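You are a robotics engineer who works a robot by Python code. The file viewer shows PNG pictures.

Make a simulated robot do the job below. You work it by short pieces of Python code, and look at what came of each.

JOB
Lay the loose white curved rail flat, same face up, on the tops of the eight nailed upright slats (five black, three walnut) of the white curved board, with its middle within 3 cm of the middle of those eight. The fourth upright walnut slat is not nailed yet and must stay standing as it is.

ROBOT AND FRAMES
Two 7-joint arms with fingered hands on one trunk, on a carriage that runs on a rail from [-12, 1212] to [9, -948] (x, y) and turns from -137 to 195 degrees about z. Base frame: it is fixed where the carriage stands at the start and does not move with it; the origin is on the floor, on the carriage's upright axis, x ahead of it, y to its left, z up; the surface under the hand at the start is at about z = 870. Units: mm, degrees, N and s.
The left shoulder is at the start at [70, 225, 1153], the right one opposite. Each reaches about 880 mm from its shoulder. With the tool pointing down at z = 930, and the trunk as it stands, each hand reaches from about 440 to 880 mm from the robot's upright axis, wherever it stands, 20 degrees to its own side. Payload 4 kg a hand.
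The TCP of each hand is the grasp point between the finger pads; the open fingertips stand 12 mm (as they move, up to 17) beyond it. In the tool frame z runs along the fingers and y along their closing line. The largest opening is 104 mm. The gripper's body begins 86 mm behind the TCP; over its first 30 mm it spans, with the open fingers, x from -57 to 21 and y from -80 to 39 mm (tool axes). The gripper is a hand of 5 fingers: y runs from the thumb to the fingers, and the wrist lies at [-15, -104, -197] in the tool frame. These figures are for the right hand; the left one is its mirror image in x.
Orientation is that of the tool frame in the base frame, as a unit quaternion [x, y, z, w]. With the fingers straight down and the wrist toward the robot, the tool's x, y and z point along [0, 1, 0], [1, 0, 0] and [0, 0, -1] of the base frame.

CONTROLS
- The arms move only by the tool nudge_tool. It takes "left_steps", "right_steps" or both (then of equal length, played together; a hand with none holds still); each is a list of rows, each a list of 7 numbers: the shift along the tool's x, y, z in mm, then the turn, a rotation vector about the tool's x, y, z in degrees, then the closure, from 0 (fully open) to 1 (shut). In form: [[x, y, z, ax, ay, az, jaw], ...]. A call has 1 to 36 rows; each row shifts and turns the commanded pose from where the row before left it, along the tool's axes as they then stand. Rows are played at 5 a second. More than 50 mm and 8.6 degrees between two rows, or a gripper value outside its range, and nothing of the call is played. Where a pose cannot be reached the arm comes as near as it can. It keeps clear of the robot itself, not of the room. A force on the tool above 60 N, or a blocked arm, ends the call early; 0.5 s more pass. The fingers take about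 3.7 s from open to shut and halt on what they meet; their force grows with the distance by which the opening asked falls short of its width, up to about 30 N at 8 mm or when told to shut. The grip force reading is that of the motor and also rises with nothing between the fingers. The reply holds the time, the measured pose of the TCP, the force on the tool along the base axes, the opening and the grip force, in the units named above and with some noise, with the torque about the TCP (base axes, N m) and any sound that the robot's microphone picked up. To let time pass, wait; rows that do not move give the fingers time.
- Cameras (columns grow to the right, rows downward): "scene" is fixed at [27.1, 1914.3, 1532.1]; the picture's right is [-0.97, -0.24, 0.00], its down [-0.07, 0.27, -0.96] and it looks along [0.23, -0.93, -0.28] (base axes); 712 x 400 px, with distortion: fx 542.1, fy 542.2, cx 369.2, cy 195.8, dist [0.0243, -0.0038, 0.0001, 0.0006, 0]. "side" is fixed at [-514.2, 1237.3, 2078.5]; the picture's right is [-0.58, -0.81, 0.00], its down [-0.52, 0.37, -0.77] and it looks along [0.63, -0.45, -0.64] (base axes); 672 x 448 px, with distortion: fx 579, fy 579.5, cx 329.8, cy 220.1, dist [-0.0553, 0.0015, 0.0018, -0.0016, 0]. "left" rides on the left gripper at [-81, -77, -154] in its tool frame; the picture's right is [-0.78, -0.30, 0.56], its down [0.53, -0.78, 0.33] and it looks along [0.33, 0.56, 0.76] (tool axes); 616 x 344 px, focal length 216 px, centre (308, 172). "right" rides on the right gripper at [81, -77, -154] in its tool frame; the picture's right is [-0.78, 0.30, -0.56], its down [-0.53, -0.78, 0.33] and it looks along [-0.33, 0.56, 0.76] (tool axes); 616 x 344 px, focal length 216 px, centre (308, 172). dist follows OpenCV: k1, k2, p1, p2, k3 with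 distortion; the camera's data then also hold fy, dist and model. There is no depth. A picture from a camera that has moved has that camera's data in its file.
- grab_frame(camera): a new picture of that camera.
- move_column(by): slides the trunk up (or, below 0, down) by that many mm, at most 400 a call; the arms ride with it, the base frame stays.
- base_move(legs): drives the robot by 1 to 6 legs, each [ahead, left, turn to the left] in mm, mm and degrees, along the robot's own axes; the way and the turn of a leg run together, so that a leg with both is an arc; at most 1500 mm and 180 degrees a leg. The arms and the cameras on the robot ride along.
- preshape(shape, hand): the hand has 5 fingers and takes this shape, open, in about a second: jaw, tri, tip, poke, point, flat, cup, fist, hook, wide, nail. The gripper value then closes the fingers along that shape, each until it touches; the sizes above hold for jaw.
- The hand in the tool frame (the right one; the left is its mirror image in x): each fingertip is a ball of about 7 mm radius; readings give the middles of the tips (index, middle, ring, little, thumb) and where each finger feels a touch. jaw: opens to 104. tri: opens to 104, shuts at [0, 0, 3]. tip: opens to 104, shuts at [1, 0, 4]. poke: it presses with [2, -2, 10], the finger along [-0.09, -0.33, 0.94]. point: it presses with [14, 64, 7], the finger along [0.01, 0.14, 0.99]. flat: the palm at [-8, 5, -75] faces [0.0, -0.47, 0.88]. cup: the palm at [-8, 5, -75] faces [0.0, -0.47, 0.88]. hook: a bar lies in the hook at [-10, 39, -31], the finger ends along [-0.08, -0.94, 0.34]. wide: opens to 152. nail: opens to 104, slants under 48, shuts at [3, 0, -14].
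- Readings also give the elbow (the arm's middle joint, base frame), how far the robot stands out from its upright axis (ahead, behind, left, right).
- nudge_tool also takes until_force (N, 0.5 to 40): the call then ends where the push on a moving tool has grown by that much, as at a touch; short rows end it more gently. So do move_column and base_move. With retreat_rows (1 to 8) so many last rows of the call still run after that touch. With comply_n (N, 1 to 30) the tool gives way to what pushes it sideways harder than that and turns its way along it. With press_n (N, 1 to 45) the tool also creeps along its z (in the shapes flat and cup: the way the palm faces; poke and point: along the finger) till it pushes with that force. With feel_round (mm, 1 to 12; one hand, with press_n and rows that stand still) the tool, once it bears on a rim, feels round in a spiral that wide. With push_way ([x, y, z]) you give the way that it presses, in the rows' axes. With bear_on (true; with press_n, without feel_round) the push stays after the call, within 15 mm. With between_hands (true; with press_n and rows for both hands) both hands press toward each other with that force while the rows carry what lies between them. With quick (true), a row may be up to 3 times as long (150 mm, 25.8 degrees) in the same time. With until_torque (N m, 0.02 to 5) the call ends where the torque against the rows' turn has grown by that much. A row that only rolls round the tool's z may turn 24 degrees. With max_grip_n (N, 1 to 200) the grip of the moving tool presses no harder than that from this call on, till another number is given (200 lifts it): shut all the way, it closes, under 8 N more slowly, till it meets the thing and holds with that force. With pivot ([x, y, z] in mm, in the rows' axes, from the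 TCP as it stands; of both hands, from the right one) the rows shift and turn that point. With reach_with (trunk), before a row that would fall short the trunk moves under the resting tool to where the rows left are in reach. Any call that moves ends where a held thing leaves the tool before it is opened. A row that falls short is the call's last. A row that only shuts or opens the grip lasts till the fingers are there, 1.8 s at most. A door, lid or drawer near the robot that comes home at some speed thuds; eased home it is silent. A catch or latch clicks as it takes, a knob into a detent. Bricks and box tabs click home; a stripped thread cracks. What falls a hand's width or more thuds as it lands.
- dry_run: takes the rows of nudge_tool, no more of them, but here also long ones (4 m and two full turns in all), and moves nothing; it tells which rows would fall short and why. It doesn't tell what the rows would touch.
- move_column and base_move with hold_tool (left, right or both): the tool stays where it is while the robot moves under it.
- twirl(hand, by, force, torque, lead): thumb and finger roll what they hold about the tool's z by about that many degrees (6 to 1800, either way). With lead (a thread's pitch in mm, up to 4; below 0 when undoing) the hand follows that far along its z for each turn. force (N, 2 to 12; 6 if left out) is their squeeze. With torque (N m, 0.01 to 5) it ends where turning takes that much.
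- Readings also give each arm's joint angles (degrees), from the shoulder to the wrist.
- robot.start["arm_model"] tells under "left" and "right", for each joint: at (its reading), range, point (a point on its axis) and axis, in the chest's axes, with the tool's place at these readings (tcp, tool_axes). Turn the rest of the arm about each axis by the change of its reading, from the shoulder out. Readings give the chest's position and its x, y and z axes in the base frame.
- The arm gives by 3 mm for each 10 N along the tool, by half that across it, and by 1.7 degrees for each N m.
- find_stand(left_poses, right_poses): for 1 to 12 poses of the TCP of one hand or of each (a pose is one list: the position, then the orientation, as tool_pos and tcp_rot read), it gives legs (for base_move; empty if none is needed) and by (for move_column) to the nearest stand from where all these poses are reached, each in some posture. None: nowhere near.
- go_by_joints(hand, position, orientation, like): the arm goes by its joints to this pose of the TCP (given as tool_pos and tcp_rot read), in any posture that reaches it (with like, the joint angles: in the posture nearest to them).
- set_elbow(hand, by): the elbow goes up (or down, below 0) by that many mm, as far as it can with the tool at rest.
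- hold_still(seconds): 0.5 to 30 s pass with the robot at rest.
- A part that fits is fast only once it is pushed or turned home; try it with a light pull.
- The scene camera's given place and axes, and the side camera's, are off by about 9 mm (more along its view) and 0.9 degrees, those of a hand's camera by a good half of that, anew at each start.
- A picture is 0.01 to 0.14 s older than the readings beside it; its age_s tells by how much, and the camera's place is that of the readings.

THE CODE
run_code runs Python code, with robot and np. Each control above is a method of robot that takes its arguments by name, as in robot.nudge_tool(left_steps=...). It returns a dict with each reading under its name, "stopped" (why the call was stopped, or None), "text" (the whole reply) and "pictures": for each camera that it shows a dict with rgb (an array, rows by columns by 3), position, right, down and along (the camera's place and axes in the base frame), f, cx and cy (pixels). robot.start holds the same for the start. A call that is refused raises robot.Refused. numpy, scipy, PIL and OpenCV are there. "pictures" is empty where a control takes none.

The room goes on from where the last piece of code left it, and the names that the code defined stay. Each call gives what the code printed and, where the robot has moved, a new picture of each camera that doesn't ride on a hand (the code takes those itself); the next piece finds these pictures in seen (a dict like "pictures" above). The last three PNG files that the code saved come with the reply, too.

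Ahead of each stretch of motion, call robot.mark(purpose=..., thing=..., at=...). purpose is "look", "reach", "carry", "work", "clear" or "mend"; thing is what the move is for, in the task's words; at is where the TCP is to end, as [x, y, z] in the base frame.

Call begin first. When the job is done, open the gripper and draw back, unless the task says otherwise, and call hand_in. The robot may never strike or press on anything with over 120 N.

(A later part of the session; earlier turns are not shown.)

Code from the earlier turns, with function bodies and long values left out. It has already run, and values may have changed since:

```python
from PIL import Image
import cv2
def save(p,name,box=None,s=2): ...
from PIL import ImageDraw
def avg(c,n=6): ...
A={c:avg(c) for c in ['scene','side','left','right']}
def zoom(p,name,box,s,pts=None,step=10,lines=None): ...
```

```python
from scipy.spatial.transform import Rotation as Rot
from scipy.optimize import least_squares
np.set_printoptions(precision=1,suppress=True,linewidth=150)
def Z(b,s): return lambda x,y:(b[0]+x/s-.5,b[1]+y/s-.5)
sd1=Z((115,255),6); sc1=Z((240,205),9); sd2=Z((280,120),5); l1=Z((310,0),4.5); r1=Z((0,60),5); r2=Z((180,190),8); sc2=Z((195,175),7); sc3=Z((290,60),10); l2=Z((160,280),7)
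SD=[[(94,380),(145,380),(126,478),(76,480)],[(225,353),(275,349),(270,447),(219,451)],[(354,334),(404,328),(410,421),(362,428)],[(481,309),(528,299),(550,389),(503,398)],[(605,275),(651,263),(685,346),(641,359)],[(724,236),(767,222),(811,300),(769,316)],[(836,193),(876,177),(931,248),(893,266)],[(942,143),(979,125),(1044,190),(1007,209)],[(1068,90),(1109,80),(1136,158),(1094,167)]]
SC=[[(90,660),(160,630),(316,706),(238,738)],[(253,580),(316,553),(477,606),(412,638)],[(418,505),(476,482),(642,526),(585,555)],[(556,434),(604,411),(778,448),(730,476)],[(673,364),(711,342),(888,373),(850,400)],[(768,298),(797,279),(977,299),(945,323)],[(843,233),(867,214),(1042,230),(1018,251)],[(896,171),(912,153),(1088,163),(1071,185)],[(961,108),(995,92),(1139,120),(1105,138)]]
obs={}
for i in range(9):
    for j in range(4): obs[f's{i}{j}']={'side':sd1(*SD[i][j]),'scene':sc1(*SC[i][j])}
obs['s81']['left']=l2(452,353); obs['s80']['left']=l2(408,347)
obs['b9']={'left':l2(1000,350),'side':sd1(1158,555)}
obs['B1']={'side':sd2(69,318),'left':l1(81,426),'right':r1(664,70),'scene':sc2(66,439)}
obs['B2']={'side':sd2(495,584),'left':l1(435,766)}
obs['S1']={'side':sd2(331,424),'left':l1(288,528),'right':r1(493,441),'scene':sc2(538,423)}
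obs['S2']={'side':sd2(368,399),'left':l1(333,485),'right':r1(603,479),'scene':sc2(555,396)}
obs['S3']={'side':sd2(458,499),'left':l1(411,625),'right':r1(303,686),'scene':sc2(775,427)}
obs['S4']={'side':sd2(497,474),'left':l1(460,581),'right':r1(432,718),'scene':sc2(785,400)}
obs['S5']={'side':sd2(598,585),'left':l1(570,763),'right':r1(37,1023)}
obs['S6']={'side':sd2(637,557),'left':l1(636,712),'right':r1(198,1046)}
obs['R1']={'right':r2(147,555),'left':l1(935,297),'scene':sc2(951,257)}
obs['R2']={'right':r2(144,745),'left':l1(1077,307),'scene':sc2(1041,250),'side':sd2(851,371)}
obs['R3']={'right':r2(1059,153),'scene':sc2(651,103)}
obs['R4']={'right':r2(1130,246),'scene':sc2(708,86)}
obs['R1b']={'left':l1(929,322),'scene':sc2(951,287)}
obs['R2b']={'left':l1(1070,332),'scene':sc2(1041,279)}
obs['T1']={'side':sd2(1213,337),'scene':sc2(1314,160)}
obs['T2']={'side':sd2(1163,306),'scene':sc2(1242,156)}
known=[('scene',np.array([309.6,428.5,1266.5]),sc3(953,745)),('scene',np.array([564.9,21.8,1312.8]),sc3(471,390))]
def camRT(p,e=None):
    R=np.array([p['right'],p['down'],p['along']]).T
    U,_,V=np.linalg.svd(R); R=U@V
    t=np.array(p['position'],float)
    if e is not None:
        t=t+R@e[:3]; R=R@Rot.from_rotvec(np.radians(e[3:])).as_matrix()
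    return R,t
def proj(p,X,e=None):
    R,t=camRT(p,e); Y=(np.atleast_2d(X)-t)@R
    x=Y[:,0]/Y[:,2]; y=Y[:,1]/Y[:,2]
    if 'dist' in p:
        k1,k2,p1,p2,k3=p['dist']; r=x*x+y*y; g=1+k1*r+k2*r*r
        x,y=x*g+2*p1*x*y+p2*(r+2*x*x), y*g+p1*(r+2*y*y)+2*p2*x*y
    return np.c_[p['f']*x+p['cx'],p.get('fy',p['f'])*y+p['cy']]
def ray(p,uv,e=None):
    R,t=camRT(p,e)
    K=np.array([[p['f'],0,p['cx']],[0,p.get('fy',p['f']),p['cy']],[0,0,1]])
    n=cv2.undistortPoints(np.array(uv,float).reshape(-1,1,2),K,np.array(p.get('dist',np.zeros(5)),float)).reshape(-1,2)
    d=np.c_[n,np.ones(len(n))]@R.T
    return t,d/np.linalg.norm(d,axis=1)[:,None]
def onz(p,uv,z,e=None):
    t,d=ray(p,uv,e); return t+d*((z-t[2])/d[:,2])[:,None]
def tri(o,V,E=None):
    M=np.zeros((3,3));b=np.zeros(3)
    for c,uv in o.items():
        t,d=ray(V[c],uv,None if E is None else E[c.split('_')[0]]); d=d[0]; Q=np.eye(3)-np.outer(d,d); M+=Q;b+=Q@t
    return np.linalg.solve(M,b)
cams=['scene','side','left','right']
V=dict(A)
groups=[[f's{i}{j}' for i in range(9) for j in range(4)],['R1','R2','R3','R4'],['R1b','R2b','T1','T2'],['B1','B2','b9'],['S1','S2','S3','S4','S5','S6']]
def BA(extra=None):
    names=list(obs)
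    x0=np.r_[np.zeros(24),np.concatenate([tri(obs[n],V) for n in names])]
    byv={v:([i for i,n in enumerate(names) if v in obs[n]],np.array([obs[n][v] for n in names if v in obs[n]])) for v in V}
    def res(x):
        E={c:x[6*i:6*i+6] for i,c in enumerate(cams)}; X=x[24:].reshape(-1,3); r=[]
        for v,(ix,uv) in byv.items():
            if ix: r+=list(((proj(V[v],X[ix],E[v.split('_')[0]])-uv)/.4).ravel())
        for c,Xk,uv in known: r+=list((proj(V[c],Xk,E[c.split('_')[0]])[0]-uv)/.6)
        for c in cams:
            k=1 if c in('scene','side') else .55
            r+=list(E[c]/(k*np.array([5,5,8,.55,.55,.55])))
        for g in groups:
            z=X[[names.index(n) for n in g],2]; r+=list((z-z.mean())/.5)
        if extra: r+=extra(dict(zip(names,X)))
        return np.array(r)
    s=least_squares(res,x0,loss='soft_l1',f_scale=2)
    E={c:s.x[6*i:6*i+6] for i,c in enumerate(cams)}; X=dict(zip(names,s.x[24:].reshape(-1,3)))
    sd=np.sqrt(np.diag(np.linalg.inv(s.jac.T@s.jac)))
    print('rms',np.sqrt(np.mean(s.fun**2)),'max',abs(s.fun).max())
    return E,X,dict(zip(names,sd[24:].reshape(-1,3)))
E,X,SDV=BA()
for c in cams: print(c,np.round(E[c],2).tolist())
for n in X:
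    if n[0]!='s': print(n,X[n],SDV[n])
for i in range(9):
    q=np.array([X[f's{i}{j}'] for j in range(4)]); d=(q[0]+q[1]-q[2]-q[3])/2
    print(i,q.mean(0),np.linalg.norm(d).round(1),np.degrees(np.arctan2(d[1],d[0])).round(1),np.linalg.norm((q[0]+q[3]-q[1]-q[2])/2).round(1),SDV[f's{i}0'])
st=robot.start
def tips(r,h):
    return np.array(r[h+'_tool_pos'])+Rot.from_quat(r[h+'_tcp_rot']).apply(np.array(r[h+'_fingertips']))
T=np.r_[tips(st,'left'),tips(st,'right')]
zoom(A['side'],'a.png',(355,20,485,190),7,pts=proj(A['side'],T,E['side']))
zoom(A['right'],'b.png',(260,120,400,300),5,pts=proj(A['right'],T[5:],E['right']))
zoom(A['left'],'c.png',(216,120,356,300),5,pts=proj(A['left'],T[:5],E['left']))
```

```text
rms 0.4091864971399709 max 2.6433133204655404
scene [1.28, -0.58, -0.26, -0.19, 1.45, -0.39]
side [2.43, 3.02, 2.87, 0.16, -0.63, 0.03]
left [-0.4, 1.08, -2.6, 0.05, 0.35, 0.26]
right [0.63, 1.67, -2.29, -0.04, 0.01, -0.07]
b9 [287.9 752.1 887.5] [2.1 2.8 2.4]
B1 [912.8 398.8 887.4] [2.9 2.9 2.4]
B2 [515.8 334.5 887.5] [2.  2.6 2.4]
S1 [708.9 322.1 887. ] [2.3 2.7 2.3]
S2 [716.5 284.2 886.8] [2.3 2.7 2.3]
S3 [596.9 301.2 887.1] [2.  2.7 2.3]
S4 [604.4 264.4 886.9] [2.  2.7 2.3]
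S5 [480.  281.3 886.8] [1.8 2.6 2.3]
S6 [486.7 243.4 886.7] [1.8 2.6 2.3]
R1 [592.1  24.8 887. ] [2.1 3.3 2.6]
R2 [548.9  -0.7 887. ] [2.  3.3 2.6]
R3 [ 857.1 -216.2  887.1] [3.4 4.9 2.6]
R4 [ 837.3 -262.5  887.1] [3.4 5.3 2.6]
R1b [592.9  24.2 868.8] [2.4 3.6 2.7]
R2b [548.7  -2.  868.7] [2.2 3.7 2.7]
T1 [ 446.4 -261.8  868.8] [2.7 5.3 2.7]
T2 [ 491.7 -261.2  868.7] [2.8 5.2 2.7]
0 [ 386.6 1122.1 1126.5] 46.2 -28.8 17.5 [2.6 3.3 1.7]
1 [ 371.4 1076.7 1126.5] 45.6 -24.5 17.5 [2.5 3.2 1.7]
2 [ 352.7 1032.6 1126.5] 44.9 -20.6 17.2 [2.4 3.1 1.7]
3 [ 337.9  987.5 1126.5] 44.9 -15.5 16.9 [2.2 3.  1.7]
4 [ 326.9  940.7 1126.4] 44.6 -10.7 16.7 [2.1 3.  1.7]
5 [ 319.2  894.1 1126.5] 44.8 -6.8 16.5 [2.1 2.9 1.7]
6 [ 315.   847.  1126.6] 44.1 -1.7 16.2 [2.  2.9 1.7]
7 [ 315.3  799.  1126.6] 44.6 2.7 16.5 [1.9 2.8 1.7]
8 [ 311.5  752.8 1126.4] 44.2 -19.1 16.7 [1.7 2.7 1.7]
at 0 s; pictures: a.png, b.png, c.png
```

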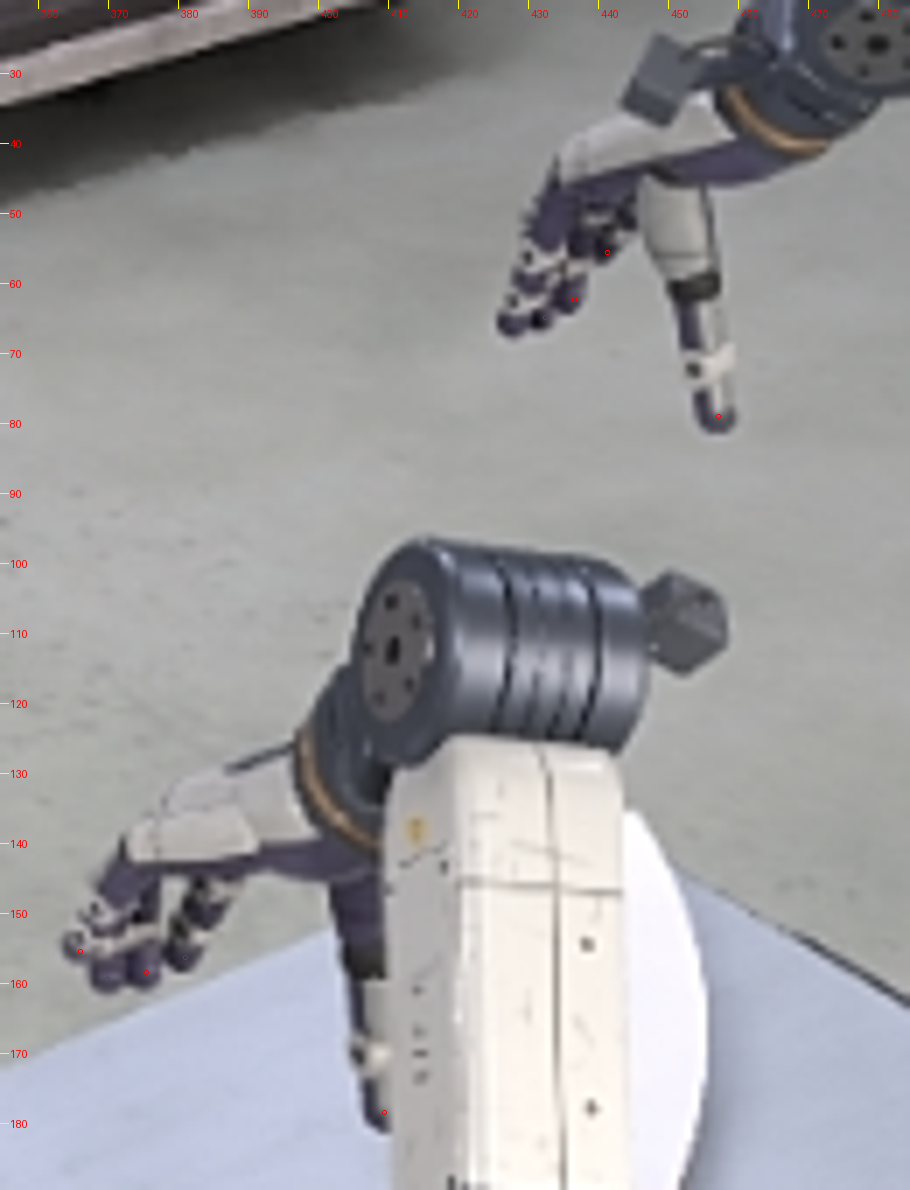

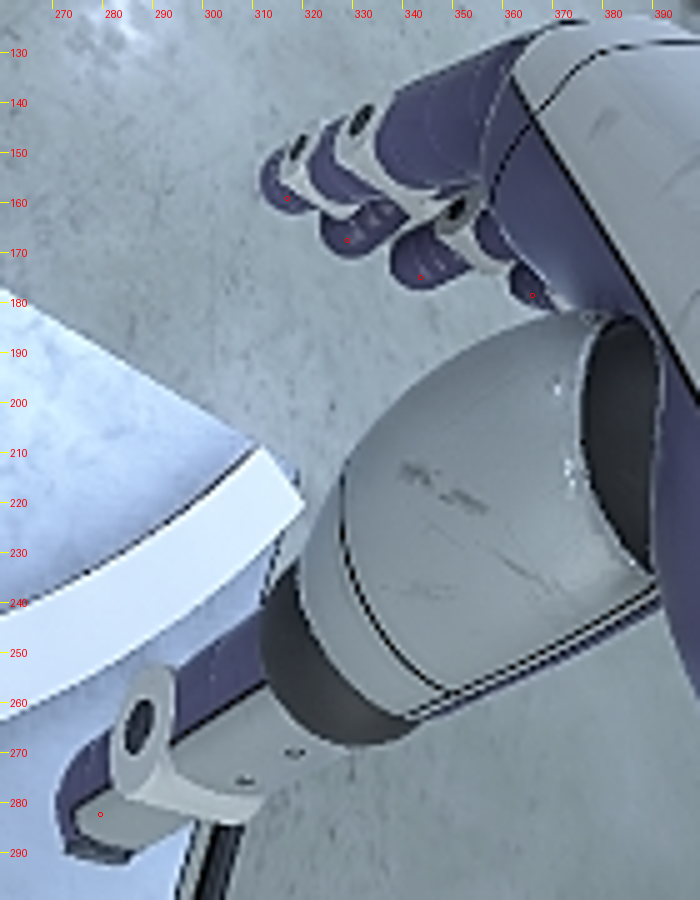

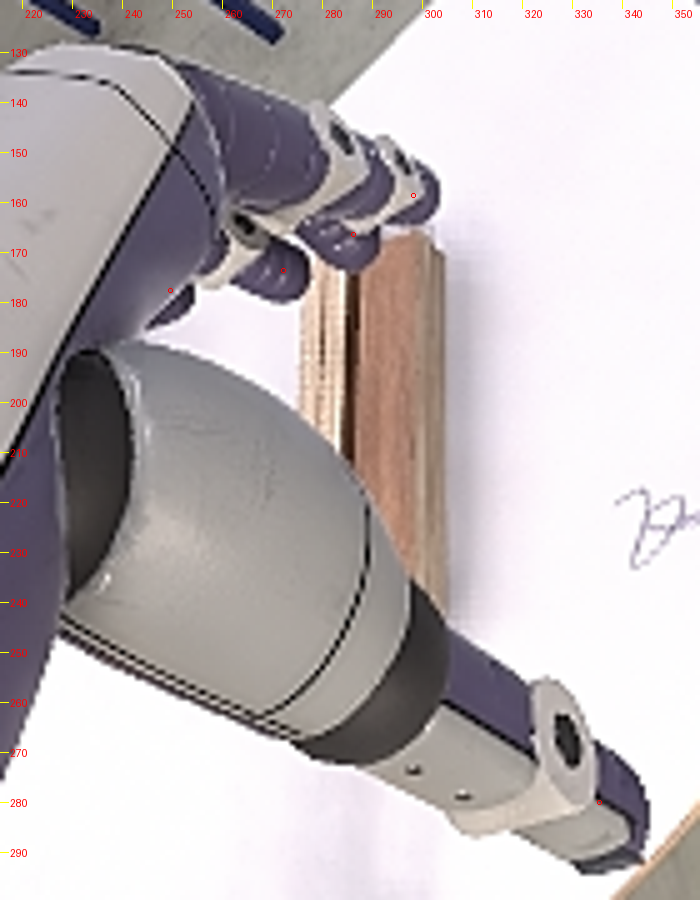

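```python
sd3=Z((355,20),7); r3=Z((260,120),5); l3=Z((216,120),5)
known+=[('side',T[9],sd3(716,415)),('side',T[5],sd3(512,322)),('side',T[7],sd3(571,298)),('side',T[0],sd3(184,958)),('side',T[1],sd3(143,971)),('side',T[2],sd3(107,975)),
 ('right',T[5],r3(292,181)),('right',T[6],r3(351,226)),('right',T[7],r3(421,258)),('left',T[0],l3(408,195)),('left',T[1],l3(349,240)),('left',T[2],l3(279,271))]
E,X,SDV=BA()
for c in cams: print(c,np.round(E[c],2).tolist())
def summary():
    for n in ['R1','R2','R3','R4','R1b','B1']: print(n,X[n],SDV[n])
    S=np.array([np.mean([X[f's{i}{j}'] for j in range(4)],0) for i in range(9)]); print(S)
    s=least_squares(lambda c:np.linalg.norm(S[:8,:2]-c[:2],axis=1)-c[2],[900,830,600]); print('circle',s.x,s.fun)
    s=least_squares(lambda c:np.linalg.norm(S[1:8,:2]-c[:2],axis=1)-c[2],[900,830,600]); print('circle',s.x,s.fun)
    return S
S=summary()
inner=[(147,555),(300,528),(450,489),(600,439),(750,373),(900,284),(1059,153)]
outer=[(144,745),(300,711),(450,669),(600,613),(750,544),(900,448),(1130,246)]
pi=onz(A['right'],[r2(*p) for p in inner],X['R1'][2],E['right']);po=onz(A['right'],[r2(*p) for p in outer],X['R1'][2],E['right'])
s=least_squares(lambda c:np.r_[np.linalg.norm(pi[:,:2]-c[:2],axis=1)-c[2],np.linalg.norm(po[:,:2]-c[:2],axis=1)-c[3]],[1080,300,575,625]);print(s.x,s.fun)
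def Rz(yaw): return Rot.from_euler('z',yaw,degrees=True)*Rot.from_matrix(np.array([[0,1,0],[1,0,0],[0,0,-1.]]))
def pose(p,yaw): return [float(v) for v in list(p)+list(Rz(yaw).as_quat())]
for h in ['right','left']:
    for ps in ([pose([689,-136,888],48.7),pose([689,-136,1000],48.7)],[pose([332,964,1145],-13),pose([332,964,1220],-13)]):
        print(h,robot.find_stand(**{h+'_poses':ps})['text'])
```

```text
rms 0.43382437861482426 max 2.831127528967507
scene [-0.85, -0.57, 0.81, -0.19, 1.56, -0.41]
side [0.76, 2.9, 3.63, 0.14, -0.54, 0.09]
left [0.53, 0.73, -2.9, 0.02, 0.38, 0.37]
right [-0.18, 5.51, -2.24, 0.06, 0.08, 0.11]
R1 [590.5  24.4 886.9] [1.4 1.5 2. ]
R2 [547.3  -1.  886.9] [1.3 1.6 2. ]
R3 [ 854.6 -216.7  886.9] [2.5 2.9 2. ]
R4 [ 834.7 -262.8  886.9] [2.5 3.1 2. ]
R1b [591.2  23.6 868.6] [1.8 2.  2.2]
B1 [911.7 397.5 887.1] [2.2 1.4 1.9]
[[ 387.1 1121.5 1126.2]
 [ 371.9 1076.1 1126.3]
 [ 353.1 1032.1 1126.3]
 [ 338.2  986.9 1126.3]
 [ 327.1  940.2 1126.2]
 [ 319.3  893.7 1126.3]
 [ 315.1  846.5 1126.4]
 [ 315.3  798.6 1126.4]
 [ 311.4  752.4 1126.2]]
circle [1031.2  801.8  717. ] [ 2.2 -2.8 -0.8  0.4  0.6  0.9  0.6 -1.1]
circle [915.8 820.7 601. ] [-0.1  0.1  0.1 -0.3 -0.   0.3 -0.1]
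[1099.2  317.4  587.   637.7] [ 0.6  0.3 -0.4 -0.4 -0.3 -0.3  0.4 -0.7 -0.4  0.2  0.3  1.  -0.4 -0.2]
right legs: [[0.0, 0.0, 15.0]]
by: 0.0
right legs: [[-8.3, 829.4, 0.0]]
by: 0.0
left legs: [[0.7, -70.5, 0.0], [0.0, 0.0, -30.0]]
by: 0.0
left legs: [[-3.1, 309.7, 0.0]]
by: 100.0
at 0 s; pictures: scene, side
```

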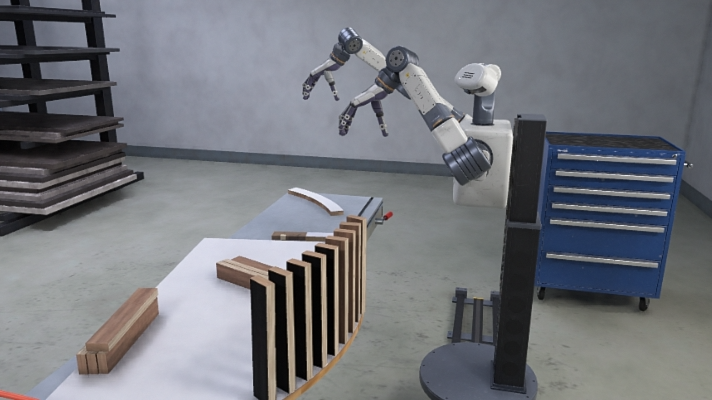

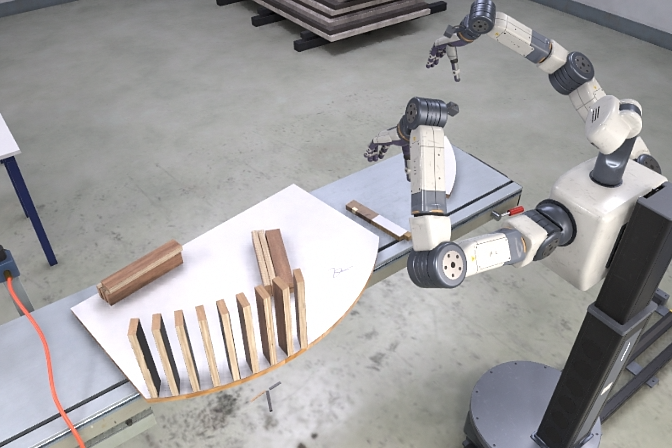

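```python
AM=robot.start['arm_model']
def fk(h,q):
    m=AM[h]; R=np.eye(3); t=np.zeros(3); pts=[]
    for i in range(7):
        p=np.array(m['point'][i]); a=np.array(m['axis'][i]); a=a/np.linalg.norm(a)
        pts.append(R@p+t)
        Ri=Rot.from_rotvec(a*np.radians(q[i]-m['at'][i])).as_matrix()
        t=t+R@(p-Ri@p); R=R@Ri
    return R@np.array(m['tcp'])+t, R@np.array(m['tool_axes']).T, np.array(pts)
def ik(h,p,Rm,q0,w=.02):
    lo,hi=np.array(AM[h]['range']).T
    def r(q):
        a,b,_=fk(h,q); return np.r_[a-p,np.degrees(Rot.from_matrix(b@Rm.T).as_rotvec())*5,w*(q-q0)]
    s=least_squares(r,np.clip(q0,lo+1,hi-1),bounds=(lo,hi),max_nfev=60)
    return s.x,np.linalg.norm(s.fun[:6]),np.minimum(s.x-lo,hi-s.x).min()
def rel(p,R,stand):
    y,hd,dz=stand; C=Rot.from_euler('z',hd,degrees=True); c=np.array([-y*.0097,y,1153+dz])
    return C.inv().apply(np.array(p)-c),(C.inv()*R).as_matrix(),C,c
def rows_from(p0,R0,poses,jaws):
    rows=[]; p=np.array(p0,float); R=R0
    for (pn,Rn),j in zip(poses,jaws):
        rows.append([float(v) for v in np.r_[R.inv().apply(np.array(pn)-p),np.degrees((R.inv()*Rn).as_rotvec()),j]]); p=np.array(pn,float);R=Rn
    return rows
def cur(r,h='right'): return np.array(r[h+'_tool_pos'],float),Rot.from_quat(r[h+'_tcp_rot'])
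def line(p0,R0,p1,R1,n,ease=True):
    out=[]; rv=(R1*R0.inv()).as_rotvec()
    for i in range(1,n+1):
        s=i/n
        if ease: s=.5*s+.5*(3*s*s-2*s**3)
        out.append((p0+(np.array(p1)-p0)*s,Rot.from_rotvec(rv*s)*R0))
    return out
p0,R0=cur(st)
ps=line(p0,R0,[688,-137,990],Rz(48.6),12)+line(np.array([688,-137,990.]),Rz(48.6),[688,-137,885],Rz(48.6),5)
print(robot.dry_run(right_steps=rows_from(p0,R0,ps,[0]*len(ps)))['text'])
q=np.array(st['right_joint angles'])
for p,R in ps:
    a,b,C,c=rel(p,R,(0,0,0)); q,e,m=ik('right',a,b,q); print(p,q,round(e,1),round(m),fk('right',q)[2][3]+c)
qpick=q
for stand in [(830,0,0),(950,0,0),(1100,0,0),(1200,0,0),(1200,-20,0),(1200,-20,150),(1200,0,150),(1100,-20,150),(1000,-20,150),(900,0,200),(700,20,200),(600,40,200),(600,40,0)]:
    a,b,C,c=rel([332,964,1145],Rz(-13.5),stand); q,e,m=ik('right',a,b,qpick); print(stand,q,round(e,1),round(m),C.apply(fk('right',q)[2][3])+c)
```

```text
right hand would fall short: row 10, 11, 12 (row 10: joint 7 at its end (1 is at the shoulder); short by 28.0 mm and 4.0 degrees; another posture of the arm reaches the last pose; with reach_with the robot looks for a place from which the rows are in reach)
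right fingertips at the last pose, as now bent (base frame): [[722.0, -89.0, 882.0], [736.0, -100.0, 881.0], [748.0, -111.0, 885.0], [758.0, -122.0, 904.0], [649.0, -181.0, 883.0]]
[ 627.5   13.4 1298.4] [ 124.4    4.3  -84.2   52.7  -94.5   91.8 -133.9] 0.0 23 [ 349.9 -230.7 1346.9]
[ 631.9    2.5 1276. ] [ 121.9    8.3  -84.1   58.5  -94.7   89.2 -134.8] 0.0 26 [ 357.  -254.7 1334. ]
[ 637.2  -10.6 1249.1] [ 118.9   12.6  -84.    64.2  -94.9   86.  -136.9] 0.0 29 [ 363.3 -279.9 1317.2]
[ 643.1  -25.4 1218.8] [ 115.5   16.9  -84.    69.1  -95.2   82.3 -140.2] 0.0 32 [ 367.9 -304.9 1297.3]
[ 649.5  -41.3 1186.2] [ 111.8   21.   -83.9   73.   -95.3   78.4 -144.9] 0.0 27 [ 370.6 -328.2 1275.4]
[ 656.1  -57.7 1152.5] [ 107.9   24.7  -83.9   75.7  -95.    74.4 -150.7] 0.0 21 [ 371.3 -348.8 1252.5]
[ 662.7  -74.1 1118.9] [ 103.9   27.8  -83.7   77.   -94.3   70.6 -157.6] 0.0 14 [ 370.4 -366.  1229.8]
[ 669.1  -90.  1086.3] [ 100.1   30.3  -83.4   77.2  -93.    67.3 -165.3] 0.0 7 [ 368.5 -379.2 1208.4]
[ 675.  -104.8 1056. ] [  98.3   32.4  -86.1   77.2  -90.    62.9 -172. ] 3.6 0 [ 364.4 -390.5 1197.3]
[ 680.3 -117.9 1029.1] [  98.4   34.8  -91.2   80.7  -90.    57.2 -172. ] 23.2 0 [ 357.3 -402.8 1195.3]
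[ 684.7 -128.8 1006.7] [  99.4   36.3  -96.7   83.1  -90.    51.9 -172. ] 39.5 0 [ 352.3 -410.3 1197.4]
[ 688. -137.  990.] [ 100.6   37.  -101.6   84.7  -90.    47.5 -172. ] 51.5 0 [ 349.2 -414.  1201.2]
[ 688. -137.  974.] [ 100.4   36.8 -104.    84.6  -90.    45.  -172. ] 50.4 0 [ 350.2 -412.9 1199.7]
[ 688.  -137.   950.5] [ 100.1   36.2 -107.5   84.4  -90.    41.3 -172. ] 48.8 0 [ 352.2 -410.5 1197.1]
[ 688.  -137.   924.5] [  99.5   35.4 -111.2   83.8  -90.    37.2 -172. ] 47.2 0 [ 355.2 -406.8 1193.4]
[ 688. -137.  901.] [  98.8   34.5 -114.3   83.   -90.    33.7 -172. ] 45.8 0 [ 358.4 -402.5 1189.3]
[ 688. -137.  885.] [  98.2   33.8 -116.3   82.4  -90.    31.3 -172. ] 45.0 0 [ 360.9 -399.1 1185.9]
(830, 0, 0) [ 160.3   -9.6 -105.8  102.1  -57.    72.9  -69.9] 0.0 10 [ 179.   681.  1463.7]
(950, 0, 0) [ 165.1    8.6 -111.8  122.3  -60.    67.8  -71.5] 0.0 5 [ 155.1  692.7 1478.7]
(1100, 0, 0) [ 162.6   40.  -114.8  138.6  -71.1   78.5  -79.9] 0.0 5 [ 148.7  670.4 1410.2]
(1200, 0, 0) [ 149.2   66.5 -101.9  142.   -79.3   96.4  -94.9] 0.0 2 [ 140.4  670.9 1282.6]
(1200, -20, 0) [ 147.4   42.1 -109.7  130.4  -81.5   72.2 -100.6] 0.0 14 [  43.3  712.7 1372.4]
(1200, -20, 150) [ 116.5   43.1 -107.   142.1 -114.7   77.8  -83.2] 0.0 2 [ 124.7  678.6 1414.2]
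(1200, 0, 150) [ 155.4   53.3 -147.   144.  -100.3   65.9  -85.5] 55.3 0 [ 161.8  709.  1488.8]
(1100, -20, 150) [ 119.6   19.7 -104.7  138.  -109.3   80.4  -64.9] 0.0 6 [ 214.1  675.9 1460. ]
(1000, -20, 150) [ 126.1   -1.2 -102.9  127.8 -101.1   77.4  -54.8] 0.0 16 [ 248.5  695.2 1499.5]
(900, 0, 200) [ 123.7   -8.4 -110.1  124.8  -97.8   81.2  -35. ] 0.0 15 [ 342.6  743.1 1532.5]
(700, 20, 200) [ 128.1  -22.5 -117.8   96.3  -78.5   77.2  -38.7] 0.0 1 [ 318.7  734.7 1535.2]
(600, 40, 200) [ 127.2  -18.2 -130.3   88.1  -69.1   76.3  -39.6] 0.0 5 [ 314.9  733.1 1535. ]
(600, 40, 0) [ 146.2  -13.1 -124.1   78.4  -55.    90.2  -60.4] 0.0 10 [ 279.1  666.9 1419. ]
at 0 s; pictures: scene, side
```

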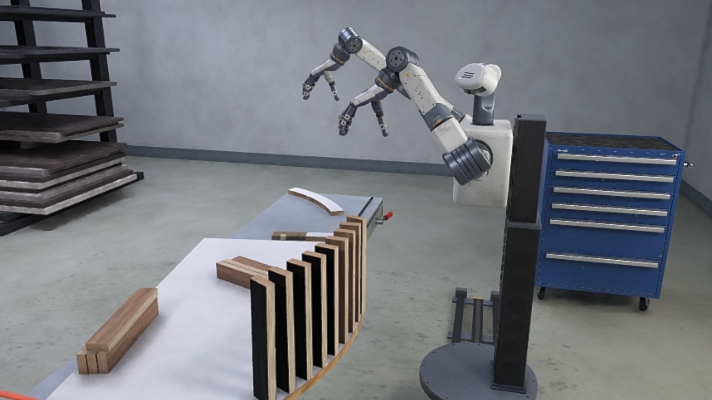

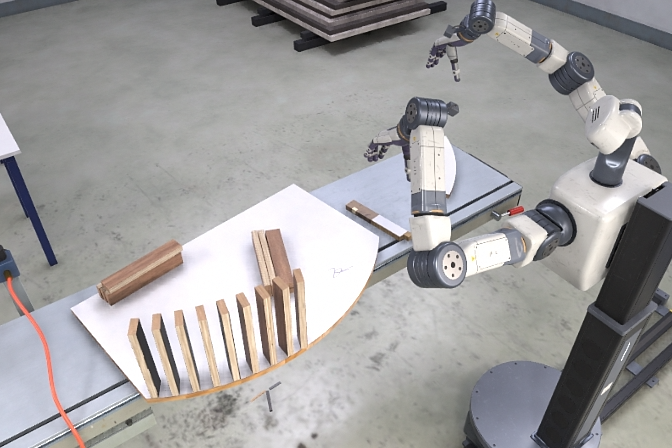

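```python
rng=np.random.default_rng(0)
def scan(h,p,R,stand,n=40):
    a,b,C,c=rel(p,R,stand); lo,hi=np.array(AM[h]['range']).T; out=[]
    for i in range(n):
        q,e,m=ik(h,a,b,rng.uniform(lo,hi),w=.005)
        if e<1: out.append((q,m,C.apply(fk(h,q)[2][3])+c))
    return sorted(out,key=lambda o:(o[0][5]>0,o[2][2]))
for z in [885,990]:
    print(z)
    for q,m,el in scan('right',[688,-137,z],Rz(48.6),(0,0,0),60): print(q,round(m),el)
```

```text
885
[ 49.4  -4.5   6.8  69.6  20.  -93.9 -45.6] 19 [ 340.4 -200.8  947.3]
[ 51.4  12.9 -20.   69.6  45.7 -83.8 -30. ] 31 [ 341.9 -294.1  960. ]
[ 52.   14.3 -22.5  69.6  47.9 -82.6 -28.9] 32 [ 342.4 -301.8  963.6]
[ 57.2  22.7 -38.9  69.6  60.9 -74.2 -22.7] 41 [ 346.2 -344.8  993.7]
[ 59.2  24.8 -43.9  69.6  64.6 -71.6 -21.3] 43 [ 347.6 -355.1 1004.6]
[ 62.8  27.7 -51.9  69.6  70.2 -67.4 -19.5] 48 [ 349.9 -369.1 1023. ]
[ 71.9  32.1 -70.1  69.6  82.3 -58.1 -16.9] 55 [ 355.4 -389.7 1066.9]
[ 74.4  32.8 -74.8  69.6  85.4 -55.7 -16.6] 56 [ 356.9 -392.8 1078.6]
[ 82.8  33.7 -90.   69.6  95.7 -48.3 -16.7] 57 [ 361.6 -397.  1116.2]
[  93.1   32.3 -108.8   69.7  110.8  -39.2  -19.8] 38 [ 367.5 -390.5 1162.7]
[ 105.4   25.7 -133.9   69.7  141.2  -28.3  -33.9] 13 [ 375.1 -359.3 1222.8]
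[ 108.1  -23.   140.4   69.7  -81.7  -58.5 -101. ] 0 [ 377.  -103.9 1237. ]
[ 108.1  -23.   140.4   69.7  -81.7  -58.5 -101. ] 0 [ 377.  -103.9 1237. ]
[ 110.5  -19.9  147.    69.7  -87.   -54.5 -101.4] 0 [ 378.7 -119.4 1250.6]
[  49.8   -7.1   10.8   69.7 -164.    94.8  131.8] 0 [ 340.7 -186.8  949.9]
[  52.7   15.9  -25.3   69.7 -129.8   81.3  152.4] 20 [ 342.9 -310.   967.8]
[  54.5   19.   -31.1   69.7 -125.    78.3  154.7] 17 [ 344.2 -326.2  978.2]
[  56.    21.2  -35.5   69.7 -121.6   76.   156.2] 16 [ 345.3 -337.   986.7]
[  70.1   31.5  -66.7   69.7 -100.    59.8  162.8] 9 [ 354.4 -387.  1058.7]
[ 72.6  32.3 -71.4  69.7 -96.9  57.4 163.3] 9 [ 355.8 -390.7 1070.3]
[ 106.8   24.4 -137.1   69.7  -33.3   27.2  142.9] 10 [ 376. -353. 1230.]
[108.1 -23.  140.4  69.6  98.3  58.5  79.1] 0 [ 377.  -103.9 1237. ]
[ 109.2   21.8 -143.2   69.7  -21.9   25.5  135.6] 4 [ 377.7 -340.  1243. ]
[110.5 -19.9 147.   69.6  92.9  54.5  78.6] 0 [ 378.7 -119.4 1250.6]
[110.5 -19.9 147.   69.6  92.9  54.5  78.6] 0 [ 378.7 -119.4 1250.6]
[110.5 -19.9 147.   69.6  92.9  54.5  78.6] 0 [ 378.7 -119.4 1250.6]
[ 110.5   20.  -147.    69.7  -13.9   24.8  130.4] 0 [ 378.6 -330.8 1250.6]
990
[  59.4    3.3   -4.8   70.8   32.7 -100.4  -33. ] 15 [ 372.4 -242.7  997.4]
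[  63.6  -17.5   27.7   70.8   -3.5 -106.1  -55.3] 5 [ 370.9 -131.6 1023.6]
[ 65.2  20.2 -32.6  70.8  59.5 -86.7 -19.8] 28 [ 370.2 -332.1 1033. ]
[ 65.9  21.1 -34.5  70.8  61.1 -85.6 -19.3] 29 [ 370.  -336.9 1036.9]
[ 67.1  22.6 -37.7  70.8  63.6 -83.9 -18.3] 31 [ 369.6 -344.4 1043.5]
[ 70.1  25.7 -45.1  70.8  69.3 -79.9 -16.6] 35 [ 368.6 -359.8 1059.9]
[ 71.9  27.3 -49.2  70.8  72.4 -77.6 -15.8] 37 [ 368.  -367.2 1069.5]
[ 76.   29.9 -57.7  70.8  78.4 -73.1 -14.5] 42 [ 366.7 -379.8 1090. ]
[ 76.7  30.3 -59.2  70.8  79.5 -72.3 -14.4] 43 [ 366.5 -381.7 1093.7]
[ 91.7  34.2 -86.9  70.8  98.5 -58.2 -14.1] 57 [ 362.3 -399.6 1163. ]
[ 94.   34.2 -91.   70.8 101.4 -56.2 -14.5] 56 [ 361.6 -399.7 1173.3]
[ 98.9  33.9 -99.7  70.8 108.  -52.1 -15.9] 47 [ 360.3 -398.  1195.3]
[119.5 -23.  141.3  70.8 -90.9 -63.6 -92.5] 0 [ 354.2 -103.6 1296.1]
[  62.4   15.1  -23.3   70.8 -128.7   91.7  156.7] 15 [ 371.2 -305.8 1016.2]
[  74.    28.7  -53.5   70.8 -104.5   75.3  165. ] 7 [ 367.3 -374.2 1079.9]
[  74.    28.7  -53.6   70.8 -104.5   75.2  165. ] 7 [ 367.3 -374.3 1080.1]
[ 87.6  33.8 -79.4  70.8 -86.8  61.9 166.4] 6 [ 363.4 -397.7 1144.2]
[  99.9   33.7 -101.4   70.8  -70.7   51.3  163.8] 8 [ 360.  -397.4 1199.5]
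[ 101.1   33.5 -103.6   70.8  -68.8   50.2  163.3] 9 [ 359.7 -396.3 1205.2]
[ 102.6   33.1 -106.3   70.8  -66.6   49.   162.7] 9 [ 359.3 -394.8 1211.9]
[119.5 -23.  141.3  70.8  89.1  63.6  87.5] 0 [ 354.2 -103.6 1296.1]
[119.5 -23.  141.3  70.8  89.1  63.6  87.5] 0 [ 354.2 -103.6 1296.1]
[ 120.4   22.  -143.6   70.8  -21.8   34.5  140.6] 3 [ 353.8 -341.4 1300.9]
[121.6 -20.3 147.   70.8  84.2  60.1  87.8] 0 [ 353.5 -117.3 1308. ]
[121.6 -20.3 147.   70.8  84.2  60.1  87.8] 0 [ 353.5 -117.3 1308. ]
at 0 s; pictures: none, as the robot has not moved
```

```python
def ikc(h,p,Rm,q0):
    lo,hi=np.array(AM[h]['range']).T
    def r(q):
        a,b,_=fk(h,q); m=np.minimum(q-lo,hi-q)
        return np.r_[a-p,np.degrees(Rot.from_matrix(b@Rm.T).as_rotvec())*5,.02*(q-q0),.01*np.maximum(0,20-m)]
    s=least_squares(r,np.clip(q0,lo+.1,hi-.1),bounds=(lo,hi),max_nfev=60)
    return s.x,np.linalg.norm(s.fun[:6]),np.minimum(s.x-lo,hi-s.x).min()
def follow(h,q,p,R,stand,n=12):
    a,b,C,c=rel(p,R,stand); a0,b0,_=fk(h,q); em=0;mm=99
    for pp,RR in line(a0,Rot.from_matrix(b0),a,Rot.from_matrix(b),n,False):
        q,e,m=ikc(h,pp,RR.as_matrix(),q); em=max(em,e);mm=min(mm,m)
    return q,round(em,1),round(mm),C.apply(fk(h,q)[2][3])+c
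for stand in [(0,15,0),(0,30,0),(-100,15,0),(-200,0,0),(-300,0,0),(-400,0,0),(-200,15,0)]:
    print('R',stand,*follow('right',np.array(st['right_joint angles']),[688,-137,887],Rz(48.6),stand))
for stand in [(0,-30,0),(0,-45,0),(0,-60,0),(-70,-30,0),(-200,-30,0),(-200,0,0),(-300,0,0),(-450,0,0)]:
    o=follow('left',np.array(st['left_joint angles']),[688,-137,887],Rz(48.6),stand);print('L',stand,*o)
ql=o[0]
for stand in [(310,0,100),(400,0,0),(500,0,0),(400,0,150),(500,0,150),(500,0,280)]:
    print('Lplace',stand,*follow('left',ql,[332,964,1145],Rz(-13.5),stand))
qr=follow('right',np.array(st['right_joint angles']),[688,-137,887],Rz(48.6),(-300,0,0))[0]
for stand in [(900,0,100),(1000,0,100),(1200,-25,0),(1200,-35,0),(1200,-45,0),(1100,-25,50),(1000,-15,100)]:
    print('Rplace',stand,*follow('right',qr,[332,964,1145],Rz(-13.5),stand))
q0=np.array(st['right_joint angles']);q1=np.array([91.7,34.2,-86.9,70.8,98.5,-58.2,-14.1])
for s in np.linspace(0,1,9):
    a,b,_=fk('right',q0+(q1-q0)*s); print(a+[0,0,1153],b[:,2])
```

```text
R (0, 15, 0) [ 106.8   56.  -126.3   93.2  -90.    30.1 -172. ] 30.1 0 [ 387.9 -411.5 1200.5]
R (0, 30, 0) [ 129.7   80.7 -147.   102.6  -95.9   34.7 -172. ] 27.7 0 [ 393.1 -418.2 1182.3]
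R (-100, 15, 0) [  95.3   46.1 -109.9   85.7  -90.2   37.4 -172. ] 2.5 0 [ 427.1 -459.1 1169.1]
R (-200, 0, 0) [  89.6    9.  -102.9   61.8  -90.1   41.1 -172. ] 10.8 0 [ 410.8 -458.8 1146. ]
R (-300, 0, 0) [  87.4   -7.  -101.1   45.6  -90.1   42.8 -172. ] 12.7 0 [ 407.4 -463.9 1134.1]
R (-400, 0, 0) [  85.   -23.  -100.4   28.1  -91.3   42.1 -172. ] 34.2 0 [ 377.7 -474.1 1123.1]
R (-200, 15, 0) [  85.    33.8  -93.8   78.6 -102.3   46.6 -164.2] 0.0 8 [ 454.8 -490.4 1126. ]
L (0, -30, 0) [-66.  147.   48.5  92.   81.  -76.6 134. ] 89.0 0 [ 496.1  172.7 1260.2]
L (0, -45, 0) [-66.  144.3  37.3  85.2  87.3 -81.4 136.8] 0.0 0 [ 529.4   55.2 1253.7]
L (0, -60, 0) [-54.2 118.1  29.2  98.3  77.4 -87.8 140.1] 0.0 8 [ 559.2   72.  1237.5]
L (-70, -30, 0) [-66.  147.   44.3  91.   81.4 -77.9 133. ] 41.1 0 [ 497.2  103.4 1259. ]
L (-200, -30, 0) [-62.2 136.8  36.3  96.8  75.9 -77.  130.6] 0.0 4 [ 489.7   36.7 1258.1]
L (-200, 0, 0) [-66.  147.   54.6 101.8  69.3 -63.9 120.8] 156.3 0 [ 345.2  196.5 1262. ]
L (-300, 0, 0) [-66.  147.   49.7  96.4  69.9 -64.  116.4] 95.9 0 [ 346.2   97.4 1260.5]
L (-450, 0, 0) [-66.  147.   38.9  84.3  74.1 -57.9 106.2] 24.1 0 [ 347.4  -50.4 1257.6]
Lplace (310, 0, 100) [ 54.7 117.8 -60.   87.5 131.8 -61.3 -46.9] 0.0 5 [ -44.3  843.7 1344. ]
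Lplace (400, 0, 0) [ -10.2   74.    67.1  100.1   90.6 -111.4  -12.8] 0.0 4 [  60.3  956.8 1076.6]
Lplace (500, 0, 0) [  -6.1   73.7   61.8  117.7   95.8 -109.4    6.2] 0.0 6 [  66.3 1056.3 1074.2]
Lplace (400, 0, 150) [-31.5  57.5  68.1 109.2  85.9 -92.7 -21.7] 0.0 5 [ -14.8  921.8 1156.9]
Lplace (500, 0, 150) [-31.   55.4  64.1 127.7  83.9 -91.6  -4.9] 0.0 4 [ -19.1 1015.1 1145.8]
Lplace (500, 0, 280) [ 11.6 122.2 -59.7 125.6  27.8   1.3  67. ] 0.0 3 [  41.6 1022.  1598. ]
Rplace (900, 0, 100) [120.9   0.6 -91.6 122.5 -91.1  98.3 -46.9] 0.0 17 [ 353.5  691.7 1427. ]
Rplace (1000, 0, 100) [122.5  18.6 -93.3 138.  -91.7  96.6 -49.3] 0.0 6 [ 338.   685.7 1428.7]
Rplace (1200, -25, 0) [ 132.    38.9  -94.3  127.2  -86.7   79.9 -101.2] 0.0 15 [  60.5  699.8 1337.6]
Rplace (1200, -35, 0) [ 129.3   28.3  -92.8  120.3  -87.6   74.7 -105.5] 0.0 13 [  30.6  720.4 1347.8]
Rplace (1200, -45, 0) [ 127.    18.1  -90.8  113.3  -87.8   70.6 -110.7] 0.0 11 [   3.5  744.  1351.1]
Rplace (1100, -25, 50) [127.1  20.2 -91.8 128.8 -92.7  81.9 -80.4] 0.0 15 [ 152.1  667.3 1399.2]
Rplace (1000, -15, 100) [120.9   6.9 -91.7 128.8 -96.7  91.1 -59.3] 0.0 15 [ 276.1  668.6 1427.3]
[ 624.4   22.4 1316. ] [ 0.  0. -1.]
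[ 612.6  109.3 1311.1] [-0.2  0.6 -0.8]
[ 606.4  154.1 1364.2] [-0.3  0.9 -0.2]
[ 643.8  134.9 1431.7] [-0.2  0.9  0.4]
[ 725.1   61.3 1451.6] [0.3 0.5 0.8]
[ 810.1  -32.  1385.7] [0.8 0.1 0.6]
[ 845.1 -105.9 1247.3] [ 1.  -0.2 -0.1]
[ 800.1 -138.7 1093.6] [ 0.7 -0.2 -0.7]
[ 687.8 -136.8  989.6] [-0.  0. -1.]
at 0 s; pictures: none, as the robot has not moved
```

```python
def asrel(p,R,stand):
    a,b,C,c=rel(p,R,stand); return a+[0,0,1153],Rot.from_matrix(b)
for s1 in [(0,15,0),(-100,15,0),(-150,20,0),(-200,15,0),(-200,20,0),(-250,20,0),(-150,30,0)]:
    ps=[asrel([688,-137,990],Rz(48.6),s1),asrel([688,-137,884],Rz(48.6),s1),asrel([688,-137,990],Rz(48.6),s1)]
    print(s1,*follow('right',np.array(st['right_joint angles']),[688,-137,887],Rz(48.6),s1)[:3],robot.dry_run(right_steps=rows_from(p0,R0,ps,[0]*len(ps)))['text'].split('\n')[0])
s1=(-200,20,0)
ps=[asrel([688,-137,990],Rz(48.6),s1),asrel([688,-137,884],Rz(48.6),s1),asrel([688,-137,990],Rz(48.6),s1)]
for s2 in [(900,0,0),(900,0,100),(900,0,200),(800,20,100),(900,20,100),(1000,-15,100),(1000,-15,0),(1100,-25,0),(1200,-30,0)]:
    p2=ps+[asrel([332,964,1220],Rz(-13.5),s2),asrel([332,964,1140],Rz(-13.5),s2),asrel([332,964,1260],Rz(-13.5),s2)]
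    print(s2,*follow('right',qr,[332,964,1145],Rz(-13.5),s2)[:3],robot.dry_run(right_steps=rows_from(p0,R0,p2,[0]*len(p2)))['text'].split('\n')[0])
```

```text
(0, 15, 0) [ 106.8   56.  -126.3   93.2  -90.    30.1 -172. ] 30.1 0 right hand would fall short: row 1, 2, 3 (row 1: joint 7 at its end (1 is at the shoulder); short by 64.0 mm and 5.0 degrees; another posture of the arm reaches the last pose; with reach_with the robot looks for a place from which the rows are in reach)
(-100, 15, 0) [  95.3   46.1 -109.9   85.7  -90.2   37.4 -172. ] 2.5 0 right hand would fall short: row 1, 2, 3 (row 1: joint 7 at its end (1 is at the shoulder); short by 10.0 mm and 1.0 degrees; another posture of the arm reaches the last pose; with reach_with the robot looks for a place from which the rows are in reach)
(-150, 20, 0) [  85.3   49.2  -94.8   87.8 -101.5   45.4 -165.5] 0.0 6 every row is in reach
(-200, 15, 0) [  85.    33.8  -93.8   78.6 -102.3   46.6 -164.2] 0.0 8 every row is in reach
(-200, 20, 0) [  85.6   42.   -95.    84.3 -104.1   46.2 -160.7] 0.0 11 every row is in reach
(-250, 20, 0) [  85.7   34.6  -95.    79.3 -105.6   46.9 -157.4] 0.0 15 every row is in reach
(-150, 30, 0) [  87.1   65.6  -97.8   96.8 -103.6   44.  -161.6] 0.0 10 every row is in reach
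(900, 0, 0) [134.4   4.8 -86.5 114.6 -78.1  98.  -58.8] 0.0 17 every row is in reach
(900, 0, 100) [120.9   0.6 -91.6 122.5 -91.1  98.3 -46.9] 0.0 17 every row is in reach
(900, 0, 200) [ 104.3   -3.1 -100.   124.8 -107.8  101.8  -39.7] 0.0 13 every row is in reach
(800, 20, 100) [120.8   1.7 -95.6 116.2 -85.5 103.1 -36.8] 0.0 12 every row is in reach
(900, 20, 100) [123.4  16.3 -95.  134.8 -83.  102.8 -32.9] 0.0 9 every row is in reach
(1000, -15, 100) [120.9   6.9 -91.7 128.8 -96.7  91.1 -59.3] 0.0 15 every row is in reach
(1000, -15, 0) [133.9  11.3 -86.  120.6 -81.7  90.3 -71.6] 0.0 18 every row is in reach
(1100, -25, 0) [132.5  21.4 -89.  123.9 -85.   82.8 -86.7] 0.0 15 every row is in reach
(1200, -30, 0) [ 130.6   33.5  -93.6  123.8  -87.3   77.1 -103.3] 0.0 14 every row is in reach
at 0 s; pictures: scene, side
```

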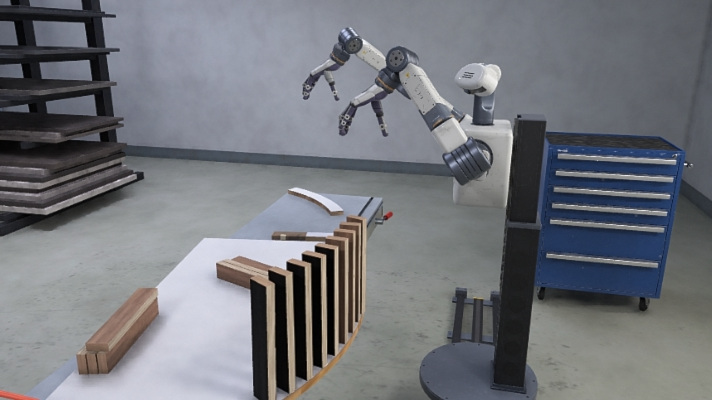

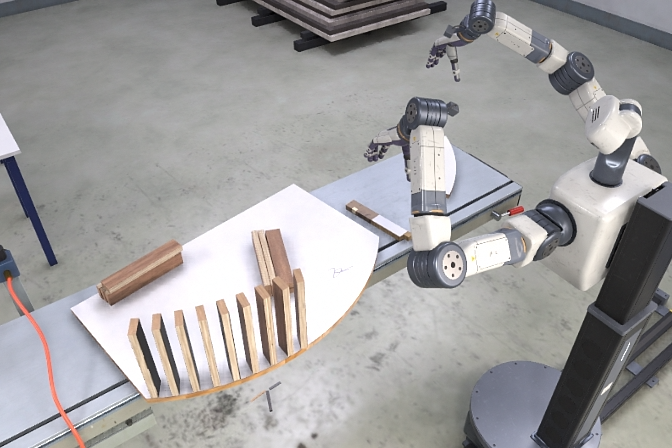

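```python
def railpose(X):
    a=(X['R1']+X['R2'])/2;b=(X['R3']+X['R4'])/2;m=(a+b)/2;d=a-b;L=np.linalg.norm(d[:2]);n=np.array([d[1],-d[0],0])/L
    return m-n*(600-np.sqrt(600**2-L*L/4)),np.degrees(np.arctan2(n[1],n[0])),L
rm,ryaw,RL=railpose(X);print(rm,ryaw,RL)
robot.mark(purpose='reach',thing='loose white curved rail',at=[float(v) for v in rm])
r=robot.base_move(legs=[[-27,-200,17]]);print(r['text'])
V['right_1']=avg('right');V['left_1']=avg('left')
save({'rgb':V['right_1']['rgb']},'a.png');save({'rgb':V['left_1']['rgb']},'b.png')
p0,R0=cur(r)
ps=line(p0,R0,rm+[0,0,70],Rz(ryaw),12)
rows=rows_from(p0,R0,ps,np.linspace(0,.15,len(ps)))
d=robot.dry_run(right_steps=rows+[[0,0,75,0,0,0,.15]]);print(d['text'])
if 'every row' in d['text'] and not r['stopped']:
    r=robot.preshape(shape='tri',hand='right')
    r=robot.nudge_tool(right_steps=rows);print(r['text'])
    V['right_2']=avg('right');save({'rgb':V['right_2']['rgb']},'c.png')
```

```text
[ 686.7 -136.   886.9] 47.64596139811657 373.15520772616856
t: 2.3
left_tool_pos: [227.0, 316.7, 1268.7]
left_tcp_rot: [0.593, 0.805, 0.001, 0.0]
left_contact_force: [0.4, 0.3, -0.2]
left_torque: [-0.01, 0.02, 0.0]
left_opening: 103.9
left_grasp_force: 0.0
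left_shape: jaw
left_fingertips: [[-6.0, 57.3, 3.2], [10.8, 59.0, 3.9], [28.1, 59.8, 0.6], [43.0, 57.2, -18.2], [0.1, -59.0, 2.6]]
left_joint angles: [5.0, 100.9, 48.5, 106.0, 103.5, -102.6, 24.5]
left_elbow: [-89.6, 353.6, 1230.2]
right_tool_pos: [591.4, 5.5, 1315.3]
right_tcp_rot: [0.593, 0.805, 0.0, 0.0]
right_contact_force: [-0.3, -0.3, -0.5]
right_torque: [-0.02, -0.04, 0.0]
right_opening: 103.4
right_grasp_force: 0.0
right_shape: jaw
right_fingertips: [[6.0, 57.7, 3.0], [-11.2, 59.3, 4.3], [-28.8, 59.5, 0.3], [-42.5, 56.1, -19.6], [0.2, -59.3, 2.3]]
right_joint angles: [126.3, 0.7, -84.3, 47.0, -94.4, 93.6, -133.9]
right_elbow: [391.5, -299.9, 1357.1]
trunk travel left (down, up): [-648.0, 292.0]
robot x, y, heading: [-1.0, -207.8, 17.4]
stands out: [701.0, 398.0, 1602.0, 961.0]
chest position: [1.6, -202.0, 1152.5]
chest axes: [[0.9547, 0.2976, -0.0003], [-0.2976, 0.9547, -0.0006], [0.0002, 0.0007, 1.0]]
every row is in reach
right fingertips at the last pose, as now bent (base frame): [[721.0, -90.0, 879.0], [735.0, -101.0, 878.0], [747.0, -112.0, 882.0], [757.0, -124.0, 901.0], [647.0, -181.0, 880.0]]
t: 6.2
left_tool_pos: [225.8, 316.8, 1269.5]
left_tcp_rot: [0.593, 0.805, 0.001, 0.0]
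left_contact_force: [0.5, -0.6, 0.3]
left_torque: [-0.01, 0.02, -0.02]
left_opening: 103.9
left_grasp_force: 0.1
left_shape: jaw
left_fingertips: [[-6.0, 57.3, 3.2], [10.8, 59.0, 3.9], [28.1, 59.8, 0.6], [43.0, 57.2, -18.2], [0.1, -59.0, 2.6]]
left_joint angles: [5.0, 100.8, 48.5, 106.0, 103.5, -102.5, 24.5]
left_elbow: [-89.6, 353.6, 1230.2]
right_tool_pos: [685.4, -138.8, 955.7]
right_tcp_rot: [0.363, 0.932, 0.0, 0.0]
right_contact_force: [-1.0, 0.4, 0.6]
right_torque: [-0.01, 0.0, -0.02]
right_opening: 85.4
right_grasp_force: 0.0
right_shape: tri
right_fingertips: [[8.2, 51.1, 3.3], [-9.1, 51.1, 4.8], [-24.8, -6.8, -55.2], [-36.2, -8.1, -62.4], [0.3, -51.1, 3.2]]
right_joint angles: [89.8, 38.2, -89.5, 83.3, -101.2, 54.8, -161.7]
right_elbow: [461.8, -500.7, 1152.2]
right joints allow a turn about the tool's z of: [140.0, 0.0]
trunk travel left (down, up): [-648.0, 292.0]
robot x, y, heading: [-1.0, -207.9, 17.4]
stands out: [746.0, 398.0, 1602.0, 961.0]
chest position: [0.3, -203.6, 1152.4]
chest axes: [[0.9547, 0.2976, 0.0], [-0.2976, 0.9547, 0.0], [0.0, 0.0, 1.0]]
at 6 s; pictures: scene, side, a.png, b.png, c.png
```

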